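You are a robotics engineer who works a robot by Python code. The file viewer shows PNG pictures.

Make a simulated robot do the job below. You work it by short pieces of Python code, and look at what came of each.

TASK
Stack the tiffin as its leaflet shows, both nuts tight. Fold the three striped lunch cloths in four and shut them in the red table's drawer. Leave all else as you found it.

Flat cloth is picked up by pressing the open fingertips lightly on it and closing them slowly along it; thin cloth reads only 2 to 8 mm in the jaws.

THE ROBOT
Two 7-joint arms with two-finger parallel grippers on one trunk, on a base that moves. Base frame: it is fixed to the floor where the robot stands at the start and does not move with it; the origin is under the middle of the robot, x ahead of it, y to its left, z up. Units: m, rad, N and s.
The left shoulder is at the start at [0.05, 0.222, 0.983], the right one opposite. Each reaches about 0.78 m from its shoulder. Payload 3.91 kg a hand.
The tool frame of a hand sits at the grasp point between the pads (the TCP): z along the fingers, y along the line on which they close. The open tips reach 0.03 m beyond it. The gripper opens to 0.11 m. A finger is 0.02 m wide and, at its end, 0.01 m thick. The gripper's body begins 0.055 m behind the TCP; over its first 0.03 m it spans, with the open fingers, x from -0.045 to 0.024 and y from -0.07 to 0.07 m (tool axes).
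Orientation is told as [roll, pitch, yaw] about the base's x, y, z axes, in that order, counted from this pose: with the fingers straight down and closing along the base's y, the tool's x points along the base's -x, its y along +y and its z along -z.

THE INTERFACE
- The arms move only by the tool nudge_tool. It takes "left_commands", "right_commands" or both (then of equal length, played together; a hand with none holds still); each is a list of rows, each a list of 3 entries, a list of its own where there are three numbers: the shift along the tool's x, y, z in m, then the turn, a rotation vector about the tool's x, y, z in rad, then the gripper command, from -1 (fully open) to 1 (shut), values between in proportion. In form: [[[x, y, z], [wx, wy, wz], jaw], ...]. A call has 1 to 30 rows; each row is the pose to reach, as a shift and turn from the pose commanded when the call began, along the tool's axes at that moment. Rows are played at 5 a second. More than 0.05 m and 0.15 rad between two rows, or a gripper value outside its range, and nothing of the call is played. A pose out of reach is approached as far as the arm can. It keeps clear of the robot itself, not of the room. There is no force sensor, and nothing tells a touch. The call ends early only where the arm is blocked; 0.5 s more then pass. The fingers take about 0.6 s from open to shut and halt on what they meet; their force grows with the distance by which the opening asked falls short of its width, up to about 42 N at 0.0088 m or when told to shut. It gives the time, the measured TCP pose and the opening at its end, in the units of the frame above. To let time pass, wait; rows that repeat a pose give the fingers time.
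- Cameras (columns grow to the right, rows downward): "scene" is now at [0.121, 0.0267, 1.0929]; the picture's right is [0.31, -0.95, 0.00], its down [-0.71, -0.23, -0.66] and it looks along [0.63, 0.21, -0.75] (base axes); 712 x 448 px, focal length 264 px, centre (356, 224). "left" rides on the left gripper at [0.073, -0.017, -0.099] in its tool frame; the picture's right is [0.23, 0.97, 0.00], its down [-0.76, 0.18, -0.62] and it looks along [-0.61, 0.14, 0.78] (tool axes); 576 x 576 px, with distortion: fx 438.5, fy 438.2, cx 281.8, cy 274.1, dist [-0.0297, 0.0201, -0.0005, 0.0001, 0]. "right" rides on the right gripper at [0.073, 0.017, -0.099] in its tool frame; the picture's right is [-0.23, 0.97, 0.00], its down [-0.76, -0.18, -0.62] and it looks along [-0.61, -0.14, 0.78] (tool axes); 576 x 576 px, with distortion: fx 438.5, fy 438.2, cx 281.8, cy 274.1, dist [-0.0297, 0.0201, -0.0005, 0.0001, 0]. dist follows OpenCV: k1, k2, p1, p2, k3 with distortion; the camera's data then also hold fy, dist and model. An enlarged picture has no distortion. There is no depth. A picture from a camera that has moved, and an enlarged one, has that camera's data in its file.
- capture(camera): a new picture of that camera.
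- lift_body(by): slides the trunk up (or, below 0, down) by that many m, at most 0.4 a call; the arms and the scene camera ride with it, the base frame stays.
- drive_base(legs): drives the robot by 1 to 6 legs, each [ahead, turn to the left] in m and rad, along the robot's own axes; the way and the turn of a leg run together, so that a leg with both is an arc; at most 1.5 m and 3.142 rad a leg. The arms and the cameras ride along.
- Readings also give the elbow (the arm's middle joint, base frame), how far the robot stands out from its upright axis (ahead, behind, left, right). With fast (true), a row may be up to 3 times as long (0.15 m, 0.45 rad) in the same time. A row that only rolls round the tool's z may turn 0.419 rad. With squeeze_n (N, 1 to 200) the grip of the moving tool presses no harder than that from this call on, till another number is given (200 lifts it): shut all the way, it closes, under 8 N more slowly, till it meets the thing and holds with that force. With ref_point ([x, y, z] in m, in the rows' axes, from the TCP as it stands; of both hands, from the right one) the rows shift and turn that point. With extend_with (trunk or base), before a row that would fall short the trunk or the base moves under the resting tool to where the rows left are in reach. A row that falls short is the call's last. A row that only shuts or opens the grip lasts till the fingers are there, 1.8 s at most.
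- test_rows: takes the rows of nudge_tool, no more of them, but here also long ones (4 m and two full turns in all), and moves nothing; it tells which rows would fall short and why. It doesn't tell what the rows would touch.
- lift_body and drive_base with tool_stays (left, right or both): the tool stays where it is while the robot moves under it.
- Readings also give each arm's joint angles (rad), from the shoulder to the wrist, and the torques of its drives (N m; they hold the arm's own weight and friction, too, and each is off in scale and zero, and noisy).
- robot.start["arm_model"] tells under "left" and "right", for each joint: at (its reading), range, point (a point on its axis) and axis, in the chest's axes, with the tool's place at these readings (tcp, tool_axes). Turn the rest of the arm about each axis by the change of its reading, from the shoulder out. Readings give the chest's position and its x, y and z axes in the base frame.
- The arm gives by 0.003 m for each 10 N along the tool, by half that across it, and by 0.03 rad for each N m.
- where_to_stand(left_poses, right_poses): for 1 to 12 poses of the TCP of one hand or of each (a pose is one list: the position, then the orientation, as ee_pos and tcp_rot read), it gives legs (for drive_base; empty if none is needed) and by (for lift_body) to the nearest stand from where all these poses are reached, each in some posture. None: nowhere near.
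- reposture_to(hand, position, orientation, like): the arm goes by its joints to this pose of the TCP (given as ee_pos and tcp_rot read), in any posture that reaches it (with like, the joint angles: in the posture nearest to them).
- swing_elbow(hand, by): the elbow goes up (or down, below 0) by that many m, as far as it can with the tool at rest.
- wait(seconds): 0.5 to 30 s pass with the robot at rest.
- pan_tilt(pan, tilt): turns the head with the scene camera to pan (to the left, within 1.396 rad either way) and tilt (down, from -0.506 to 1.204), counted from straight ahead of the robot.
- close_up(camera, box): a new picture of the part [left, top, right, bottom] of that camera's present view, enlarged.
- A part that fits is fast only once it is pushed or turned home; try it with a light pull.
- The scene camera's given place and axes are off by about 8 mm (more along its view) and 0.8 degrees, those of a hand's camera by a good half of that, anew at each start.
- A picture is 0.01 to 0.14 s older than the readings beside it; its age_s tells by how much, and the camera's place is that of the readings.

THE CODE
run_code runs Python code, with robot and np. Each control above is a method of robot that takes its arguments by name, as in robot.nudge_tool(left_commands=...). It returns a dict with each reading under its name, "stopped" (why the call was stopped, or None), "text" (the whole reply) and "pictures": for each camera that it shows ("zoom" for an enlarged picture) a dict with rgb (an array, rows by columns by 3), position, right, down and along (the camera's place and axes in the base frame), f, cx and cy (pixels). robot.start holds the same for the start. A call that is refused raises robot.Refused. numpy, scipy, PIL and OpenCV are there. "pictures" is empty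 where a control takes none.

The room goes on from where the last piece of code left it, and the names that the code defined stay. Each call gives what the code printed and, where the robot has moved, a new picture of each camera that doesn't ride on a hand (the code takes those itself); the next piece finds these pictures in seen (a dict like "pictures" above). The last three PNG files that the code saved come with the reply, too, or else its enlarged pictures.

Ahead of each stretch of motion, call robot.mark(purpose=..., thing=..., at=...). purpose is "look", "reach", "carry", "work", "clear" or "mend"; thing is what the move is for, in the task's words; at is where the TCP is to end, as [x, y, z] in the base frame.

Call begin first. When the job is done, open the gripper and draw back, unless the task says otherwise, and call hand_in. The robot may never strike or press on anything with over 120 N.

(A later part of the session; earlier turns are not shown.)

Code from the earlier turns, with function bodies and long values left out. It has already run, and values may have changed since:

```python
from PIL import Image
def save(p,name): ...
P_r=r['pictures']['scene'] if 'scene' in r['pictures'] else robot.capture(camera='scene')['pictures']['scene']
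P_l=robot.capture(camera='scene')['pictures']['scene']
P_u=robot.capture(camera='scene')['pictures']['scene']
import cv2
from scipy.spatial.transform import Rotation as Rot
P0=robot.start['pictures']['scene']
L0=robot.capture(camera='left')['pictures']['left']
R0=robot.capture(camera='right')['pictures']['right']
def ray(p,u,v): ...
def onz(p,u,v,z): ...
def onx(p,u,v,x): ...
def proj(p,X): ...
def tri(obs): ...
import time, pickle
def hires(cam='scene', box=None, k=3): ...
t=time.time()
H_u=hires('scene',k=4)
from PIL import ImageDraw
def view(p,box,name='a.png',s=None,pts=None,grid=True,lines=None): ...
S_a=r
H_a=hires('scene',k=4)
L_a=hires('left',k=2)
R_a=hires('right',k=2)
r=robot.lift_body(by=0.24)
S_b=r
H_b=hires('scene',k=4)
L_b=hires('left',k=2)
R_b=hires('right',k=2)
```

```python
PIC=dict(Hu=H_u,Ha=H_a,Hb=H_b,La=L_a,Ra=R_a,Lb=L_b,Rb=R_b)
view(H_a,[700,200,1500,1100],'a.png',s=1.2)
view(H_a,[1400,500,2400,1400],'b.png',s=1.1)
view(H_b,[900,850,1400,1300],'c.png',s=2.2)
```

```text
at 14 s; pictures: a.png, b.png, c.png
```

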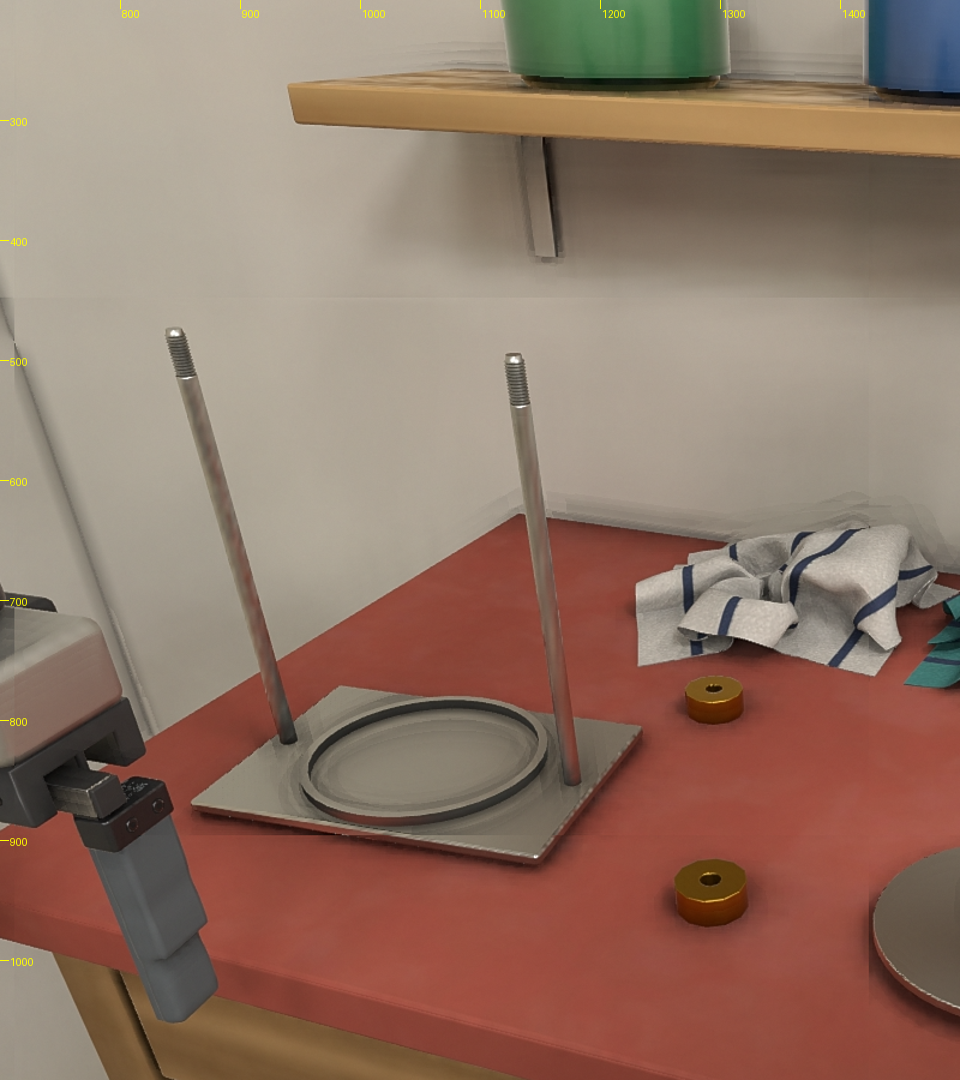

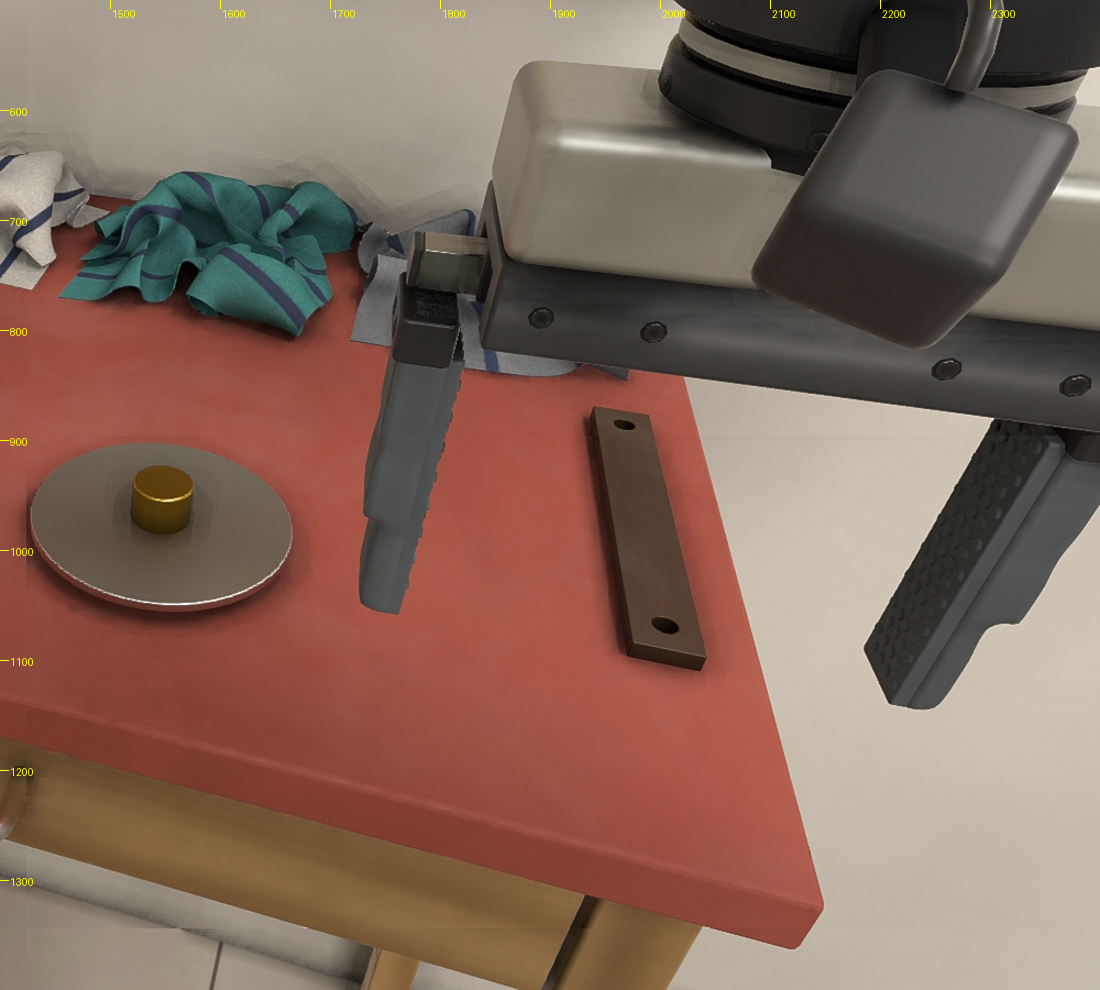

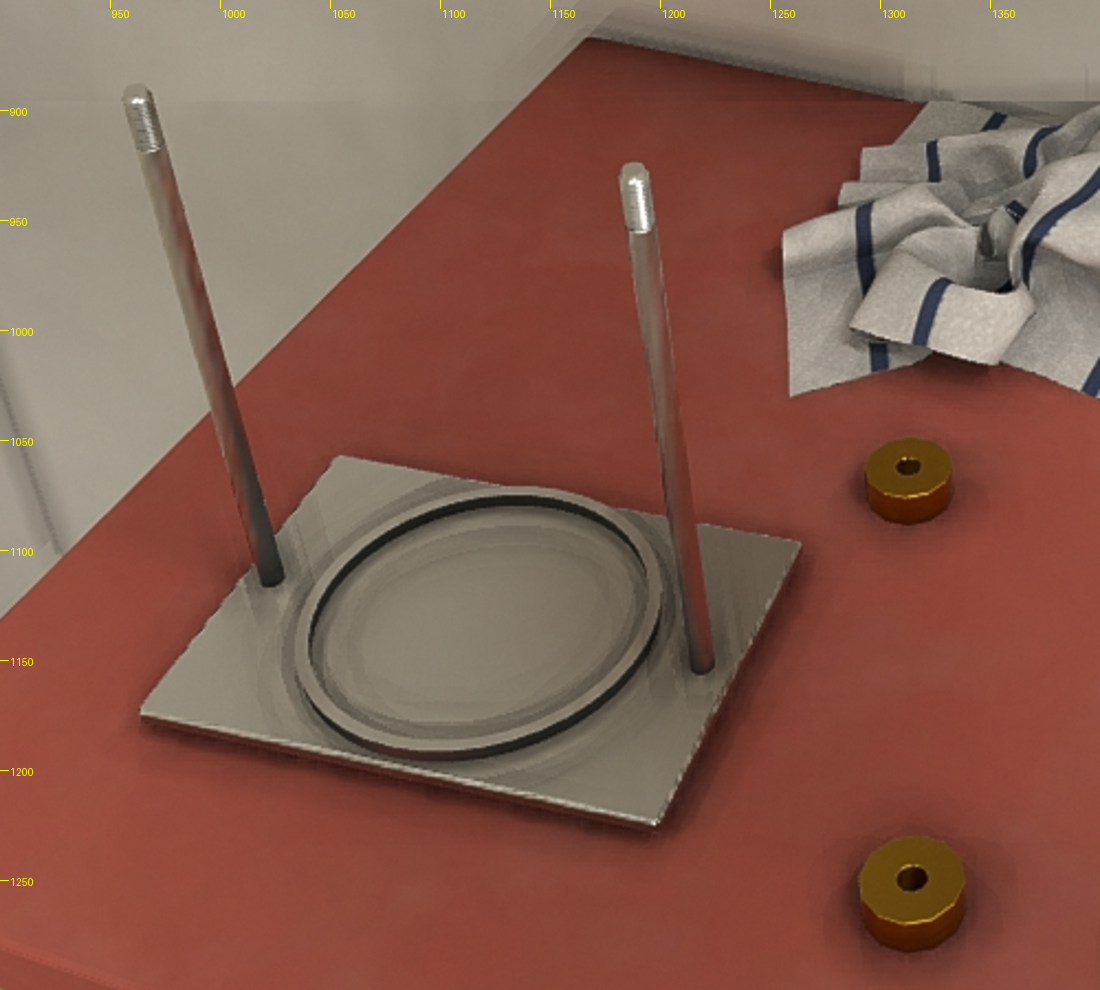

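```python
from scipy.optimize import least_squares
R_DOWN=np.diag([-1.,1.,-1.])
def Rtool(rpy): return Rot.from_euler('xyz',rpy).as_matrix()@R_DOWN
def rpy_of(R): return Rot.from_matrix(R@R_DOWN.T).as_euler('xyz')
def pose(st,h): return np.array(st[h+'_ee_pos'],float),Rtool(st[h+'_tcp_rot'])
CAL={'scene':np.zeros(6),'left':np.zeros(6),'right':np.zeros(6)}
def fix(p,c=None,cam=None):
    cam=cam or p['cam']
    if c is None: c=CAL[cam]
    R=np.stack([p['right'],p['down'],p['along']],1).astype(float)
    U,_,Vt=np.linalg.svd(R); R=U@Vt
    q=dict(p); q['position']=np.array(p['position'])+R@c[3:]
    R2=R@Rot.from_rotvec(c[:3]).as_matrix()
    q['right'],q['down'],q['along']=R2[:,0],R2[:,1],R2[:,2]; q['cam']=cam
    return q
OBS=[]
def add(pic,**kw):
    for k,v in kw.items(): OBS.append((pic,k,np.array(v,float)))
add('Hu',pFL=(696,1578),pFR=(1027.2,1635.6),pBR=(1145.6,1468.4),pBL=(870.4,1430),nutN=(1195.2,1660.4),nutF=(1214.4,1424),tBL=(1060,1239.6),wc1=(1148.8,1396.4),wc2=(1360,1402),shFL=(929,941))
add('Ha',pFL=(860,870),pFR=(1147.5,915),pBR=(1234.2,805.8),pBL=(983.3,771.7),nutN=(1292,932.5),nutF=(1295,773.8),tBL=(1132.5,628.3),wc1=(1232.5,754.2),wc2=(1430,761.7),shFL=(940,270),
    knob=(1548.2,939.1),barN=(2004.5,1068.2),barF=(1967.7,886.4),tFR=(2149,1324.5),gc1=(1719,810),tc1=(1453.6,770))
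add('Hb',pFL=(964.1,1174.1),pFR=(1198.2,1224.1),pBR=(1264.1,1096.4),pBL=(1054.1,1057.3),nutN=(1314.5,1249.1),nutF=(1313,1061.8),tBL=(1166.8,866.8),wc1=(1259.1,1030.5),
    wc2=(1425,1036),shFL=(1022,654),knob=(1516,1268),barN=(1865,1389),barF=(1858,1187),tFR=(1942,1622),tFL=(791.6,1242),tBR=(1904,1015),gc1=(1666,1094),tc1=(1446,1047))
add('Lb',pFR=(258,331),pFL=(605,394),pBR=(261,523),nutN=(74,292.5),tFL=(803,287),wc1=(320,619),wc2=(105,614))
add('Rb',tFR=(396,149),barN=(505,337),barF=(553.5,533.5),knob=(863,296),nutN=(1095.5,217),gc1=(752,563),tBR=(552,722))
add('Ra',tFR=(274,356),barN=(469,622))
# points that ride with a tool: (picture,hand,state,name,pixel)
TOBS=[('Ha','right',S_a,'m_far',(2185.5,1089)),('Ha','right',S_a,'m_near',(2208,1139)),('Ha','right',S_a,'p_near',(1762.7,1057.3)),
 ('Ha','right',S_a,'s2',(1994.5,801)),('Ha','right',S_a,'s3',(2261,835.5)),
 ('Rb','right',S_b,'m_near',(207,438)),('Rb','right',S_b,'m_far',(257,526)),('Rb','right',S_b,'p_near',(882,298)),('Rb','right',S_b,'p_far',(882,410)),
 ('Rb','right',S_b,'s2',(804,800)),('Rb','right',S_b,'s3',(88,893)),
 ('Lb','left',S_b,'m_near',(220,283)),('Lb','left',S_b,'m_far',(222,397)),('Lb','left',S_b,'p_near',(905,431)),('Lb','left',S_b,'p_far',(857,518)),
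 ('Lb','left',S_b,'s3',(253,780)),('Lb','left',S_b,'s2',(1004,883))]
def toolpt(n,g,w):
    hx,dy,tz,sx,sy,sz=g
    if n=='s2': return np.array([sx,sy,sz])
    if n=='s3': return np.array([sx,-sy,sz])
    return np.array([hx if n.endswith('near') else -hx,(w/2+dy)*(1 if n[0]=='p' else -1),tz])
def BA(verbose=True):
    names=sorted({k for _,k,_ in OBS if sum(1 for o in OBS if o[1]==k)>1})
    X0=[tri([(fix(PIC[p]),*uv) for p,k,uv in OBS if k==n])[0] for n in names]
    pics=sorted(PIC)
    g0=np.array([0.009,0,0.03,0.02,0.03,-0.065]); gs=np.array([0.001,0.0005,0.0007,0.02,0.02,0.02])
    cams=['scene','left','right']
    def res(x,det=False):
        c={k:x[6*i:6*i+6] for i,k in enumerate(cams)}; g=x[18:24]
        e=x[24:24+6*len(pics)].reshape(-1,6); X=x[24+6*len(pics):].reshape(-1,3)
        F={p:fix(PIC[p],c[PIC[p]['cam']]+e[i]) for i,p in enumerate(pics)}
        r=[];D=[]
        for p,k,uv in OBS:
            if k in names:
                d=(proj(F[p],X[names.index(k)])-uv); r+=list(d/1.0); D.append((p,k,d))
        for p,h,st,n,uv in TOBS:
            t,R=pose(st,h); d=proj(F[p],t+R@toolpt(n,g,st[h+'_grip_width']))-np.array(uv); r+=list(d/2.5); D.append((p,n,d))
        for k in cams:
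            s=1 if k=='scene' else 0.55
            r+=list(c[k][:3]/(0.012*s))+list(c[k][3:]/(0.007*s))
        r+=list((g-g0)/gs)+list((e/np.array([.0008]*3+[.0003]*3)).ravel())
        if det: return c,g,e,X,D
        return np.array(r)
    x0=np.concatenate([CAL[k] for k in cams]+[g0,np.zeros(6*len(pics))]+X0)
    s=least_squares(res,x0,loss='soft_l1',x_scale=0.001)
    c,g,e,X,D=res(s.x,True)
    CAL.update(c); PT=dict(zip(names,X))
    if verbose:
        print('cost',s.cost); print(c); print(g)
        for n in names: print(n,PT[n])
        print([(p,k,np.round(d,1).tolist()) for p,k,d in D if np.linalg.norm(d)>1.5])
        print(dict(zip(pics,np.round(e*1000,1).tolist())))
    return PT,dict(zip(pics,e))
PT,EPS=BA()
```

```text
cost 34.10962821985688
{'scene': array([-0.    , -0.0025, -0.0182,  0.0061, -0.0104,  0.0114]), 'left': array([ 0.0013, -0.0059,  0.0001,  0.0012,  0.0012,  0.0033]), 'right': array([ 0.0004, -0.0008, -0.0056,  0.0032,  0.0006,  0.0014])}
[ 0.0097  0.0011  0.0301  0.0229  0.0253 -0.0641]
barF [ 0.6786 -0.1412  0.8082]
barN [ 0.5308 -0.1348  0.8096]
gc1 [ 0.7417 -0.0109  0.7994]
knob [0.5429 0.0638 0.8275]
nutF [0.6904 0.2451 0.8118]
nutN [0.5333 0.1871 0.8128]
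pBL [0.6474 0.4362 0.8064]
pBR [0.6528 0.2693 0.8057]
pFL [0.5328 0.4348 0.8049]
pFR [0.5366 0.2667 0.8057]
shFL [0.7832 0.4913 1.067 ]
tBL [0.9273 0.4836 0.7953]
tBR [ 0.8453 -0.1814  0.8295]
tFL [0.4624 0.5128 0.795 ]
tFR [ 0.4212 -0.1643  0.7994]
tc1 [0.7459 0.1572 0.7997]
wc1 [0.7261 0.3037 0.7991]
wc2 [0.7518 0.1751 0.7994]
[('Hb', 'wc2', [-0.2, 2.0]), ('Hb', 'tFR', [1.4, 9.4]), ('Hb', 'gc1', [-2.1, -0.7]), ('Rb', 'gc1', [-1.5, -0.4]), ('Ha', 'm_far', [-1.3, -1.2]), ('Rb', 'p_far', [-0.5, -2.1]), ('Lb', 'p_near', [2.3, -0.9]), ('Lb', 'p_far', [0.9, 2.3]), ('Lb', 's2', [-1.6, 0.1])]
{'Ha': [-0.3, -0.1, -0.2, 0.0, 0.0, 0.0], 'Hb': [0.4, -0.1, 0.6, -0.0, -0.1, -0.1], 'Hu': [-0.0, 0.2, -0.4, 0.0, 0.0, 0.1], 'La': [-0.0, -0.0, -0.0, 0.0, 0.0, -0.0], 'Lb': [0.0, -0.1, 0.0, 0.0, 0.0, 0.0], 'Ra': [0.1, 0.8, 0.0, 0.5, -0.0, 0.1], 'Rb': [-0.1, -0.8, -0.1, -0.4, 0.0, -0.1]}
at 14 s; pictures: none, as the robot has not moved
```

```python
OBS=[o for o in OBS if o[1]!='tBR' and not(o[0]=='Hb' and o[1]=='tFR')]
PT,EPS=BA()
T_b=hires('scene',box=[250,125,487.4,199.7],k=6)
save(T_b,'a.png')
view(H_b,[900,0,2200,350],'b.png',s=1)
view(H_u,[900,250,2000,700],'c.png',s=1)
```

```text
cost 23.228658873612517
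{'scene': array([ 0.0018, -0.0029, -0.0185,  0.0062, -0.0098,  0.0116]), 'left': array([-0.0007, -0.0055, -0.0004,  0.0011,  0.001 ,  0.0033]), 'right': array([-0.0012, -0.0006, -0.0051,  0.0032,  0.0004,  0.0013])}
[ 0.0097  0.001   0.03    0.023   0.0253 -0.0641]
barF [ 0.6795 -0.1412  0.8083]
barN [ 0.5317 -0.1348  0.8094]
gc1 [ 0.7428 -0.0108  0.7995]
knob [0.5437 0.0639 0.8274]
nutF [0.6916 0.2456 0.8118]
nutN [0.5341 0.1873 0.8127]
pBL [0.6483 0.4367 0.8066]
pBR [0.6536 0.2697 0.806 ]
pFL [0.5334 0.4351 0.805 ]
pFR [0.5374 0.267  0.8057]
shFL [0.7831 0.4915 1.0678]
tBL [0.9282 0.4842 0.7961]
tFL [0.4629 0.5131 0.795 ]
tFR [ 0.4215 -0.1645  0.7991]
tc1 [0.7472 0.1575 0.7997]
wc1 [0.727  0.3041 0.7994]
wc2 [0.7527 0.1754 0.7998]
[('Hb', 'wc2', [-0.1, 2.1]), ('Hb', 'gc1', [-1.7, -0.5]), ('Ha', 'm_far', [-1.2, -1.2]), ('Rb', 'p_far', [-0.6, -2.1]), ('Lb', 'p_near', [2.0, -0.9]), ('Lb', 'p_far', [0.4, 2.2])]
{'Ha': [-0.3, 0.1, -0.1, 0.0, 0.0, -0.0], 'Hb': [0.4, -0.1, 0.4, -0.0, -0.1, 0.0], 'Hu': [-0.0, 0.1, -0.3, 0.0, 0.0, 0.0], 'La': [0.0, 0.0, -0.0, 0.0, 0.0, 0.0], 'Lb': [-0.0, -0.1, -0.0, 0.0, 0.0, 0.0], 'Ra': [0.0, 0.9, -0.0, 0.5, 0.0, 0.1], 'Rb': [-0.0, -0.9, -0.0, -0.4, 0.0, -0.1]}
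at 14 s; pictures: a.png, b.png, c.png
```

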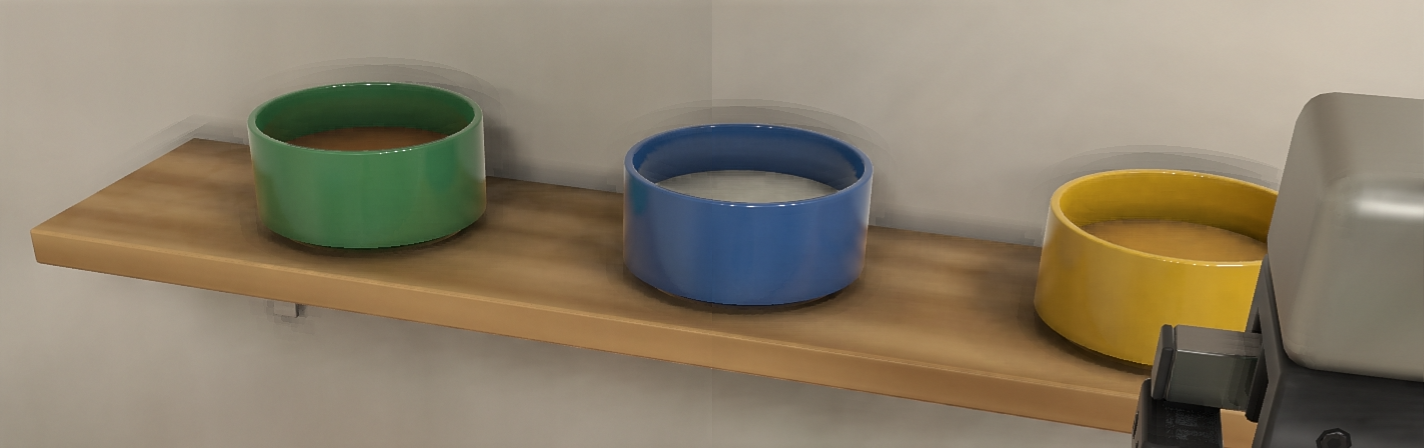

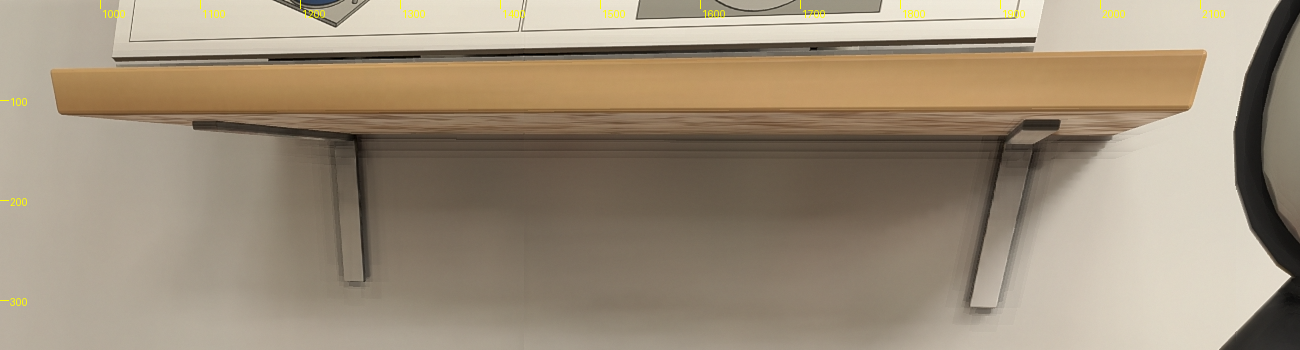

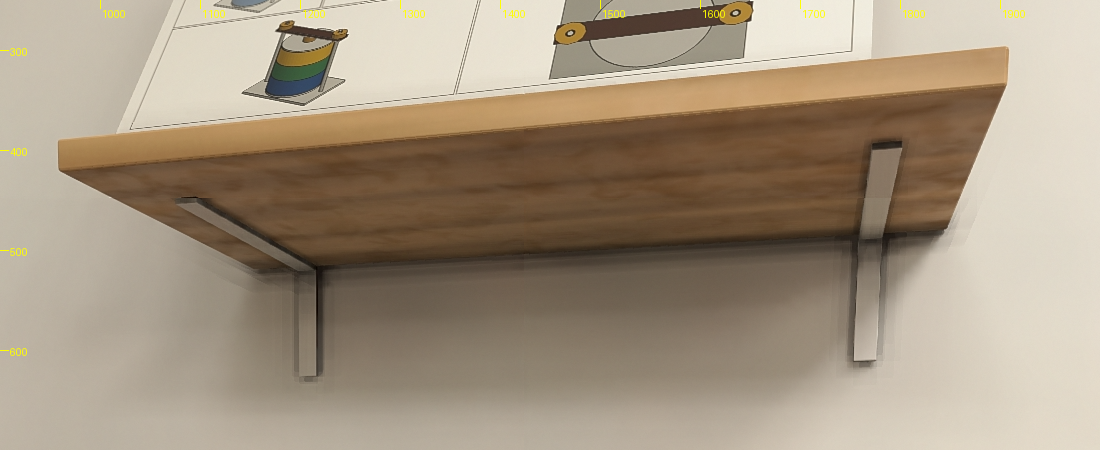

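```python
def circ(c,r,n=360,R=None):
    a=np.linspace(0,2*np.pi,n); P=np.stack([r*np.cos(a),r*np.sin(a),0*a],1)
    if R is not None: P=P@R.T
    return P+np.array(c)
def cdist(p,c,r,pts,R=None):
    uv=proj(p,circ(c,r,181,R)); out=[]
    A=uv[:-1];B=uv[1:];AB=B-A; cen=uv.mean(0)
    for q in np.atleast_2d(pts):
        t=np.clip(((q-A)*AB).sum(1)/(AB*AB).sum(1),0,1); N=A+AB*t[:,None]; d=np.linalg.norm(N-q,axis=1); i=d.argmin()
        n=np.array([AB[i,1],-AB[i,0]]); n*=np.sign(n@(N[i]-cen)); out.append(d[i]*np.sign(n@(q-N[i])))
    return np.array(out)
def fitcirc(obs,c0,r0,fixz=None,fixr=None):
    def un(x): return np.array([x[0],x[1],x[2] if fixz is None else fixz]),(x[3] if fixr is None else fixr)
    def res(x):
        c,r=un(x); return np.concatenate([cdist(p,c,r,np.array(pts,float)) for p,pts in obs]+[(x-np.r_[c0,r0])*1e-3])
    s=least_squares(res,np.r_[c0,r0],x_scale=0.001,diff_step=1e-5)
    c,r=un(s.x); return c,r,np.round(s.fun[:-4],1)
Fu,Fa,Fb,FT,FLb,FRb=[fix(p) for p in (H_u,H_a,H_b,T_b,L_b,R_b)]
TIN={}
for n,a,b,y in [('green',[(248,124),(365,82),(484,112),(365,154)],[(1095,868),(1257,868),(1175,862)],0.35),
              ('blue',[(625,162),(745,124),(873,170),(760,206)],[(1352,878),(1520,880),(1435,871)],0.17),
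              ('yellow',[(1050,203),(1160,169),(1220,267)],[(1641,887),(1832,893),(1730,881)],0.0)]:
    c,r,e=fitcirc([(FT,a),(Fu,b)],[0.85,y,1.12],0.055); print(n,c,r,e); TIN[n]=c
for n,a,b in [('green',(365,247),(1175,941)),('blue',(745,304),(1435,957))]:
    for z in np.arange(1.066,1.082,0.002): print(n,round(z,3),cdist(FT,[*TIN[n][:2],z],0.0555,[a]),cdist(Fu,[*TIN[n][:2],z],0.0555,[b]))
print('upper shelf',tri([(Fb,958,114),(Fu,959,420)]),tri([(Fb,2091,110),(Fu,1906,333)]),tri([(Fb,2106,50),(Fu,1908,297)]))
print('bracket R bottom',tri([(Fb,1884,306),(Fu,1765,610)]),'front',tri([(Fb,1941,126),(Fu,1787,398)]))
print('bracket L bottom',tri([(Fb,1255,281),(Fu,1208,625)]),'front',tri([(Fb,1104,128),(Fu,1086,453)]))
print('shelf back left',onz(FT,192,138,1.068), 'front', onz(FT,1100,400,1.068))
print('rod tops',tri([(Fb,962.3,890.5),(Fu,795,1141),(Fa,845.5,474)]),tri([(Fb,1188.3,926),(Fu,1068,1164.5),(Fa,1128,495.5)]))
print('thread ends',tri([(Fb,968,917),(Fu,796,1175),(Fa,855,513)]),tri([(Fb,1192.5,953),(Fu,1069,1201),(Fa,1133,536)]))
print('rod feet',tri([(Fb,1023.5,1112),(Fu,808.5,1497),(Fa,940,816),(FLb,561,487)]),tri([(Fb,1219.5,1152),(Fu,1073.5,1538),(Fa,1177,851),(FLb,279,440)]))
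ring=fitcirc([(FLb,[(312,452),(410,371),(531,465),(435,552)])],[0.59,0.35,0.81],0.055,fixz=0.811);print('ring outer',ring)
ring=fitcirc([(FLb,[(321,452),(410,380),(521,465),(435,544)])],[0.59,0.35,0.81],0.055,fixz=0.811);print('ring inner',ring)
print('lid',fitcirc([(FRb,[(755,295),(870,179),(961,255),(835,375)]),(Fa,[(1428,966),(1540,903),(1666,985),(1555,1049)])],[0.544,0.064,0.81],0.055))
```

```text
green [0.844  0.3379 1.1196] 0.05563685974219534 [ 0.2 -0.5  0.2 -0.4 -0.1 -0.1 -0.1]
blue [0.8347 0.1503 1.1193] 0.05534271496454771 [-0.  -0.8  0.3 -0.7  0.6 -0.1  0.5]
yellow [ 0.8245 -0.0386  1.1197] 0.05615461223678583 [-0.4 -0.   0.1  0.9 -0.1  0.7]
green 1.066 [-20.2453] [-8.7114]
green 1.068 [-16.2042] [-10.5845]
green 1.07 [-12.1508] [-7.5748]
green 1.072 [-8.0819] [-4.5634]
green 1.074 [-3.9994] [-1.5503]
green 1.076 [0.0955] [1.4645]
green 1.078 [4.2029] [4.4811]
green 1.08 [8.3229] [7.4993]
green 1.082 [12.4554] [10.5192]
blue 1.066 [-20.0314] [-11.3847]
blue 1.068 [-15.8066] [-11.4937]
blue 1.07 [-11.568] [-8.2642]
blue 1.072 [-7.3155] [-5.0327]
blue 1.074 [-3.0492] [-1.7993]
blue 1.076 [1.2311] [1.4361]
blue 1.078 [5.5254] [4.6734]
blue 1.08 [9.8339] [7.9127]
blue 1.082 [14.1565] [11.154]
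upper shelf (array([0.7057, 0.4052, 1.38  ]), [0.0003, 0.0003]) (array([ 0.6746, -0.088 ,  1.3811]), [0.0, 0.0]) (array([ 0.6803, -0.0887,  1.3986]), [0.0004, 0.0004])
bracket R bottom (array([ 0.8975, -0.0557,  1.2994]), [0.0001, 0.0001]) front (array([ 0.7387, -0.0458,  1.3785]), [0.0002, 0.0002])
bracket L bottom (array([0.9166, 0.3457, 1.2983]), [0.0001, 0.0001]) front (array([0.7605, 0.3578, 1.3766]), [0.0004, 0.0004])
shelf back left [0.9288 0.4834 1.068 ] front [ 0.7466 -0.0142  1.068 ]
rod tops (array([0.5909, 0.4253, 0.9965]), [0.0001, 0.0003, 0.0001]) (array([0.595 , 0.2782, 0.9967]), [0.0002, 0.0002, 0.0001])
thread ends (array([0.5877, 0.4231, 0.9798]), [0.0003, 0.0005, 0.0004]) (array([0.5916, 0.2762, 0.98  ]), [0.0004, 0.0001, 0.0004])
rod feet (array([0.5907, 0.4259, 0.808 ]), [0.0002, 0.0004, 0.0004, 0.0002]) (array([0.5952, 0.2784, 0.8073]), [0.0006, 0.0003, 0.0004, 0.0005])
ring outer (array([0.594 , 0.3526, 0.811 ]), np.float64(0.05636397256397091), array([ 0.6, -0.7,  0.6, -0.8]))
ring inner (array([0.5936, 0.3522, 0.811 ]), np.float64(0.0513115460325368), array([ 0.9, -1. ,  0.9, -1.1]))
lid (array([0.5437, 0.0644, 0.8106]), np.float64(0.05572782209112376), array([-1.2,  0.2,  2.1,  0.6, -1.6, -1.6,  1. , -0.1]))
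at 14 s; pictures: none, as the robot has not moved
```

```python
robot.mark(purpose='look',thing='red table legs and drawer',at=[0.3973,-0.0721,1.1832])
r=robot.pan_tilt(pan=0.25,tilt=1.15)
S_c=r
H_c=hires('scene',k=4); PIC['Hc']=H_c
Fc=fix(H_c)
view(H_c,[600,100,2400,1792],'a.png')
```

```text
at 15 s; pictures: scene, a.png
```

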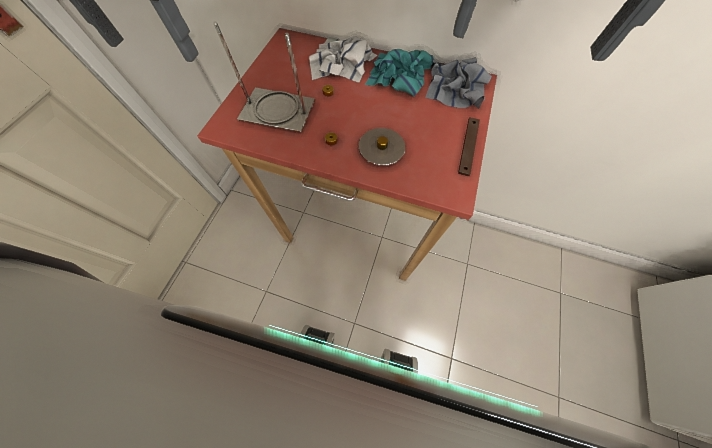

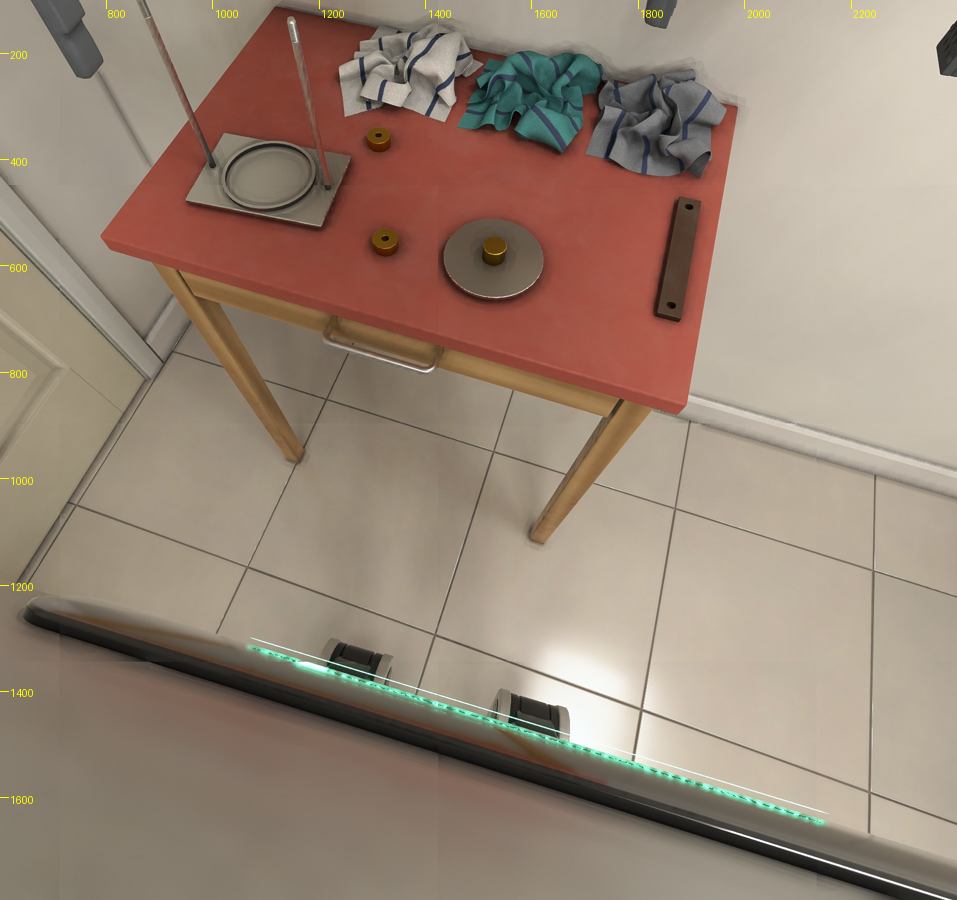

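```python
F0=fix(P0,cam='scene')
for z in (0,0.1,0.2,0.3,0.4,0.5,0.6): print(z,onz(Fc,1287,1320,z),onz(Fc,1612,1418,z),'|',onz(F0,316,396,z),onz(F0,421,440,z))
print('legs',onz(Fc,1158,970,0),onz(Fc,1612,1122,0))
print('door wall',onz(Fc,735,1050,0),onz(Fc,905,780,0))
print('tBR',onz(Fc,1988,297,0.798),'tFR',onz(Fc,1890,862,0.798),'tFL',onz(Fc,790,545,0.798),'tBL',onz(Fc,1117,112,0.798))
print('handle',tri([(Fb,1186,1452),(Fc,1215,729),(F0,300,215)]),tri([(Fb,1393,1528),(Fc,1404,793),(F0,366,233)]))
print('chest front',onz(Fc,1600,1480,1.25),onz(Fc,1600,1480,1.2),Fc['position'])
view(H_a,[900,1000,2200,1500],'a.png',s=1)
view(H_b,[850,1250,2000,1792],'b.png',s=1.1)
view(L_b,[0,0,600,300],'c.png',s=1.5)
```

```text
0 [0.1268 0.1723 0.    ] [ 0.1264 -0.2072  0.    ] | [0.2486 0.2007 0.    ] [ 0.2505 -0.1677  0.    ]
0.1 [0.126  0.1601 0.1   ] [ 0.1257 -0.1903  0.1   ] | [0.2384 0.1846 0.1   ] [ 0.2401 -0.15    0.1   ]
0.2 [0.1252 0.1479 0.2   ] [ 0.1249 -0.1734  0.2   ] | [0.2282 0.1685 0.2   ] [ 0.2297 -0.1323  0.2   ]
0.3 [0.1245 0.1357 0.3   ] [ 0.1242 -0.1565  0.3   ] | [0.218  0.1525 0.3   ] [ 0.2193 -0.1146  0.3   ]
0.4 [0.1237 0.1235 0.4   ] [ 0.1234 -0.1396  0.4   ] | [0.2078 0.1364 0.4   ] [ 0.209  -0.0969  0.4   ]
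0.5 [0.1229 0.1113 0.5   ] [ 0.1226 -0.1227  0.5   ] | [0.1975 0.1204 0.5   ] [ 0.1986 -0.0791  0.5   ]
0.6 [0.1221 0.0991 0.6   ] [ 0.1219 -0.1058  0.6   ] | [0.1873 0.1043 0.6   ] [ 0.1882 -0.0614  0.6   ]
legs [0.4872 0.4704 0.    ] [ 0.4496 -0.1433  0.    ]
door wall [ 0.2434  0.9473 -0.    ] [0.6604 0.9213 0.    ]
tBR [ 0.8919 -0.191   0.798 ] tFR [ 0.4221 -0.164   0.798 ] tFL [0.4606 0.51   0.798 ] tBL [0.9246 0.4833 0.798 ]
handle (array([0.4504, 0.2471, 0.7057]), [0.0034, 0.0059, 0.0034]) (array([0.4317, 0.1071, 0.7246]), [0.0013, 0.0034, 0.0025])
chest front [0.1144 0.0041 1.25  ] [ 0.1124 -0.0043  1.2   ] [0.1166 0.0131 1.3036]
at 15 s; pictures: a.png, b.png, c.png
```

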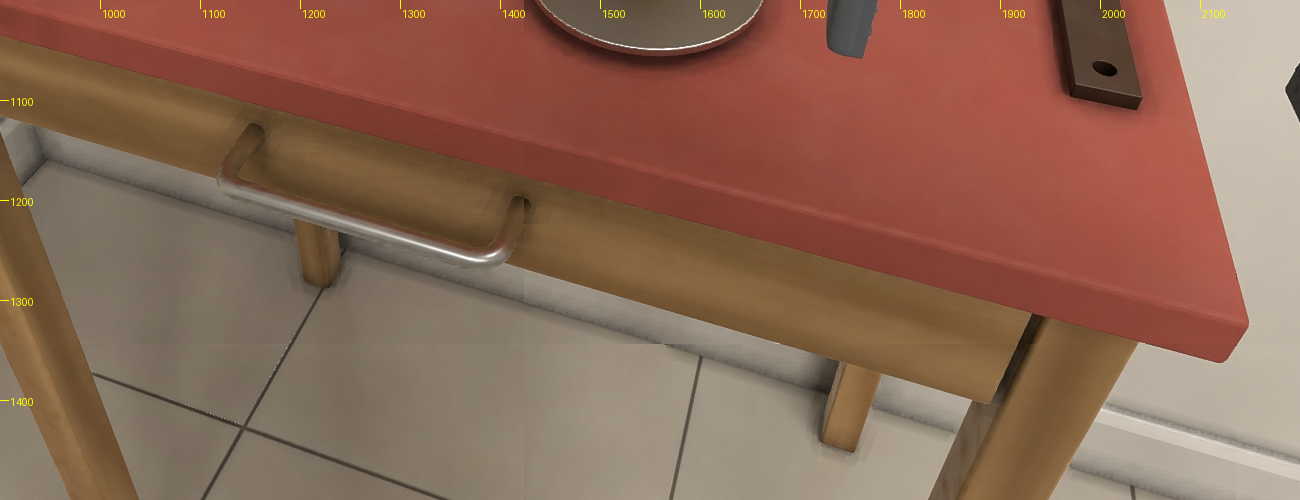

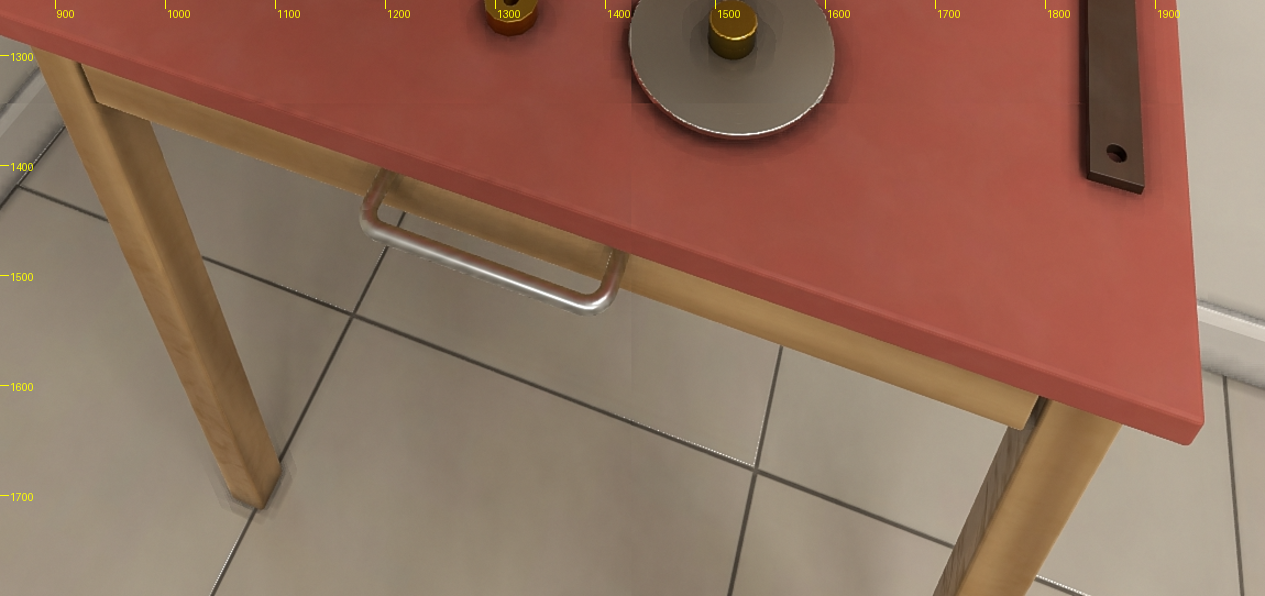

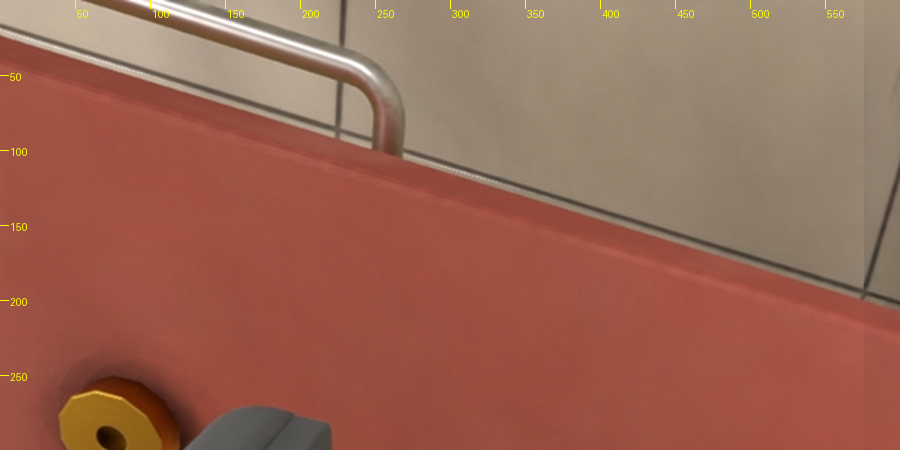

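```python
AM=robot.start['arm_model']
ST=S_c
def fk_chest(h,q):
    m=AM[h]; R=np.eye(3); t=np.zeros(3); pts=[];axs=[]
    for i in range(7):
        p=np.array(m['point'][i]); a=np.array(m['axis'][i]); a=a/np.linalg.norm(a)
        pts.append(R@p+t); axs.append(R@a)
        Ri=Rot.from_rotvec(a*(q[i]-m['at'][i])).as_matrix()
        t=t+R@(p-Ri@p); R=R@Ri
    return R@np.array(m['tcp'])+t,R@np.array(m['tool_axes']).T,np.array(pts),np.array(axs)
def Rz(a): return Rot.from_euler('z',a).as_matrix()
def chest_of(st): return np.array(st['chest position']),np.array(st['chest axes']).T
def fk(h,q,ch):
    p,R,pts,ax=fk_chest(h,q); c,C=ch
    return C@p+c,C@R,pts@C.T+c,ax@C.T
def ik(h,p,R,q0,ch,it=60):
    q=np.array(q0,float); lo,hi=np.array(AM[h]['range']).T
    for _ in range(it):
        pp,RR,pts,ax=fk(h,q,ch)
        e=np.r_[p-pp,0.2*Rot.from_matrix(R@RR.T).as_rotvec()]
        if np.linalg.norm(e)<2e-4: break
        J=np.r_[np.cross(ax,pp-pts).T,0.2*ax.T]
        for _2 in range(3):
            dq=J.T@np.linalg.solve(J@J.T+1e-4*np.eye(6),e)
            bad=((q<=lo+0.021)&(dq<0))|((q>=hi-0.021)&(dq>0))
            if not bad.any(): break
            J[:,bad]=0
        dq*=min(1,0.25/np.abs(dq).max()); q=np.clip(q+dq,lo+0.02,hi-0.02)
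    return q,np.linalg.norm(e),pts[3]
for h in ('left','right'): print(fk(h,ST[h+'_joint angles'],chest_of(ST))[0],ST[h+'_ee_pos'])
TO=np.array([0.4415,0.173,0]); TY=-0.059; ZT=0.798
def W(u,v,z): return TO+Rz(TY)@np.array([u,v,z])
def U(p): return Rz(-TY)@(np.array(p)-TO)
def lean(yaw,tilt,ldir=None):
    # fingers down with yaw; wrist leans by tilt toward azimuth ldir (default: toward tool +x)
    if ldir is None: ldir=yaw+np.pi
    return Rot.from_rotvec(tilt*np.array([-np.sin(ldir),np.cos(ldir),0])).as_matrix()@Rz(yaw)@R_DOWN
FC=np.array([0.593,0.352,0.8055])
def rimgrip(c,az,ldir,tilt,depth=0.0145):
    R=lean(ldir-np.pi,tilt)
    tip=np.array(c)+0.0535*np.array([np.cos(az),np.sin(az),0])-[0,0,depth]
    return tip-0.03*R[:,2],R
d2=np.pi/180
for d in (0.25,0.22):
  for cz in (1.224,1.15):
    ch=(W(-d,0,cz),Rz(TY)); print('d',d,'chest',cz)
    for h,n,c,az,ld in [('left','blue',TIN['blue'],225,135),('left','green',TIN['green'],240,150),('left','frame',[*FC[:2],0.856],225,135),('right','yellow',TIN['yellow'],120,210),('right','frame',[*FC[:2],0.945],135,225),('right','blue',TIN['blue'],135,225),('right','frame',[*FC[:2],0.856],135,225)]:
        p,R=rimgrip(c,az*d2,ld*d2,25*d2); q,e,el=ik(h,p,R,ST[h+'_joint angles'],ch)
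        print('  ',h,n,np.round(q,2),round(e,4),np.round(el,2))
```

```text
[0.4041 0.3861 1.0951] [0.4042, 0.3849, 1.0947]
[ 0.3965 -0.0713  1.1846] [0.3973, -0.0723, 1.1826]
d 0.25 chest 1.224
   left blue [-1.13  2.55  1.19  1.7   1.74 -0.69  0.35] 0.1171 [0.5  0.54 1.33]
   left green [-1.13  2.55  1.13  1.42  1.83 -0.97  0.3 ] 0.0206 [0.5  0.54 1.33]
   left frame [-1.13  2.55  0.31  2.25  0.27 -0.4   1.69] 0.0328 [0.5  0.55 1.31]
   right yellow [ 1.7   0.57 -1.52  1.29 -1.57  1.29 -2.98] 0.0034 [ 0.48 -0.2   1.26]
   right frame [ 1.73 -0.35 -2.01  1.5  -1.83  0.88 -1.96] 0.0001 [0.51 0.07 1.26]
   right blue [ 1.63  0.17 -1.39  1.09 -1.69  1.32 -2.98] 0.0226 [ 0.52 -0.09  1.28]
   right frame [ 1.46 -0.38 -2.12  1.35 -2.04  0.83 -1.94] 0.0 [0.5  0.07 1.18]
d 0.25 chest 1.15
   left blue [-1.13  2.55  1.35  1.64  1.77 -0.83  0.32] 0.114 [0.5  0.54 1.26]
   left green [-1.13  2.55  1.35  1.33  1.8  -1.19  0.26] 0.0222 [0.5  0.54 1.26]
   left frame [-1.13  2.34  0.57  2.36  0.77 -0.64  1.16] 0.0001 [0.47 0.6  1.23]
   right yellow [ 1.83  0.54 -1.48  1.21 -1.51  1.41 -2.98] 0.0102 [ 0.48 -0.18  1.2 ]
   right frame [ 1.87 -0.3  -1.87  1.55 -1.67  0.97 -2.04] 0.0 [0.5  0.05 1.23]
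   right blue [ 1.88  0.16 -1.58  1.03 -1.4   1.29 -2.98] 0.029 [ 0.52 -0.08  1.21]
   right frame [ 1.69 -0.36 -2.04  1.49 -1.86  0.86 -1.94] 0.0 [0.51 0.07 1.17]
d 0.22 chest 1.224
   left blue [-1.13  2.55  1.21  1.75  1.71 -0.73  0.41] 0.1028 [0.53 0.54 1.33]
   left green [-1.13  2.55  1.17  1.47  1.79 -1.05  0.37] 0.0027 [0.53 0.54 1.33]
   left frame [-1.13  2.55  0.27  2.33  0.16 -0.47  1.79] 0.0333 [0.53 0.55 1.31]
   right yellow [ 1.87  0.64 -1.76  1.45 -1.43  1.17 -2.92] 0.0001 [ 0.49 -0.22  1.29]
   right frame [ 1.76 -0.38 -2.01  1.58 -1.86  0.89 -1.84] 0.0 [0.53 0.07 1.27]
   right blue [ 1.8   0.21 -1.66  1.2  -1.41  1.18 -2.98] 0.0001 [ 0.54 -0.1   1.29]
   right frame [ 1.43 -0.38 -2.1   1.44 -2.13  0.91 -1.85] 0.0001 [0.53 0.07 1.18]
d 0.22 chest 1.15
   left blue [-1.13  2.55  1.38  1.68  1.76 -0.89  0.37] 0.1002 [0.53 0.54 1.26]
   left green [-1.13  2.55  1.39  1.38  1.77 -1.28  0.32] 0.0051 [0.53 0.54 1.26]
   left frame [-1.13  2.32  0.54  2.46  0.64 -0.7   1.27] 0.0002 [0.5  0.6  1.22]
   right yellow [ 1.97  0.6  -1.69  1.34 -1.35  1.32 -2.97] 0.0 [ 0.49 -0.2   1.25]
   right frame [ 1.91 -0.32 -1.86  1.63 -1.69  0.97 -1.93] 0.0 [0.53 0.06 1.24]
   right blue [ 1.77  0.16 -1.35  1.12 -1.57  1.44 -2.98] 0.0054 [ 0.55 -0.08  1.21]
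   right frame [ 1.7  -0.38 -2.02  1.56 -1.92  0.9  -1.83] 0.0 [0.53 0.07 1.18]
at 15 s; pictures: none, as the robot has not moved
```

```python
rng=np.random.default_rng(0)
def sols(h,p,R,ch,n=60):
    lo,hi=np.array(AM[h]['range']).T; out=[]
    for _ in range(n):
        q,e,el=ik(h,p,R,rng.uniform(lo,hi),ch,it=80)
        if e<5e-4: out.append((np.minimum(q-lo,hi-q).min(),q,el))
    out.sort(key=lambda x:-x[0]); return out
ch=(W(-0.22,0,1.224),Rz(TY))
for h,n,c,az,ld in [('left','blue',TIN['blue'],240,150),('left','green',TIN['green'],250,160),('left','frame',[*FC[:2],0.856],225,135),('right','yellow',TIN['yellow'],110,200)]:
    p,R=rimgrip(c,az*d2,ld*d2,25*d2); print(h,n,p)
    for m,q,el in sols(h,p,R,ch,40)[:7]: print('   ',round(m,2),np.round(q,2),np.round(el,2))
```

```text
left blue [0.797  0.1103 1.132 ]
    0.5 [ 1.71  0.1  -1.51  1.13  1.42 -1.33  0.59] [0.58 0.4  1.27]
    0.49 [ 1.65  0.09 -1.41  1.13  1.33 -1.39  0.58] [0.58 0.39 1.25]
    0.46 [ 1.76  0.1  -1.59  1.13 -1.64  1.28 -2.55] [0.58 0.4  1.28]
    0.43 [ 1.63  0.09 -1.38  1.13 -1.84  1.41 -2.57] [0.58 0.39 1.25]
    0.4 [ 1.44  0.01 -1.02  1.13  0.97 -1.61  0.48] [0.58 0.37 1.19]
    0.4 [ 1.54  0.06 -1.22  1.13 -1.99  1.5  -2.6 ] [0.58 0.39 1.22]
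    0.4 [ 2.03  0.02 -2.08  1.13 -1.15  0.99 -2.6 ] [0.55 0.38 1.35]
left green [0.8138 0.292  1.1323]
    0.64 [ 1.69  0.57 -1.48  1.43  1.41 -1.37  0.58] [0.55 0.53 1.26]
    0.45 [ 1.96  0.55 -1.91  1.43 -1.46  1.13 -2.55] [0.54 0.53 1.32]
    0.44 [ 2.04  0.52 -2.03  1.43 -1.37  1.05 -2.57] [0.54 0.52 1.34]
    0.42 [ 2.11  0.48 -2.14  1.43  1.86 -0.99  0.56] [0.53 0.51 1.35]
    0.37 [ 2.14  0.46 -2.2   1.43  1.91 -0.95  0.54] [0.53 0.51 1.36]
    0.34 [ 2.15  0.46 -2.23  1.43 -1.21  0.94 -2.61] [0.53 0.51 1.36]
    0.29 [ 2.18  0.44 -2.27  1.43  1.97 -0.91  0.52] [0.53 0.5  1.37]
left frame [0.5462 0.3231 0.8687]
    0.21 [-0.26  0.13 -0.11  2.3   0.32 -1.64 -0.48] [0.23 0.44 0.93]
    0.21 [-0.06  0.72 -0.52  2.3   0.55 -1.36  0.1 ] [0.3  0.59 0.99]
    0.21 [ 0.2   0.94 -0.84  2.3   0.6  -1.21  0.35] [0.35 0.63 1.04]
    0.21 [ 0.64  1.06 -1.34  2.3   0.6  -1.05  0.6 ] [0.4  0.65 1.1 ]
    0.21 [ 0.78  1.07 -1.51  2.3   0.59 -1.01  0.67] [0.41 0.65 1.11]
    0.21 [ 0.03  0.82 -0.63  2.3   0.57 -1.3   0.2 ] [0.32 0.61 1.01]
    0.21 [ 1.04  1.06 -1.79  2.3   0.57 -0.94  0.8 ] [0.44 0.65 1.14]
right yellow [0.7943 0.0073 1.1324]
    0.77 [ 1.8   0.6  -1.66  1.44  1.57 -1.24  0.45] [ 0.5  -0.21  1.28]
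    0.44 [ 1.43  0.54 -1.07  1.44  1.2  -1.57  0.38] [ 0.51 -0.19  1.2 ]
    0.34 [ 2.15  0.49 -2.23  1.44  1.98 -0.92  0.37] [ 0.48 -0.18  1.36]
    0.29 [ 1.99  0.57 -1.95  1.44 -1.38  1.08 -2.71] [ 0.49 -0.2   1.32]
    0.28 [ 1.54  0.58 -1.26  1.44 -1.82  1.47 -2.72] [ 0.51 -0.2   1.22]
    0.27 [ 1.53  0.58 -1.23  1.44 -1.83  1.48 -2.73] [ 0.51 -0.2   1.22]
    0.17 [ 2.23  0.42 -2.38  1.44 -1.01  0.83 -2.83] [ 0.48 -0.16  1.38]
at 15 s; pictures: none, as the robot has not moved
```

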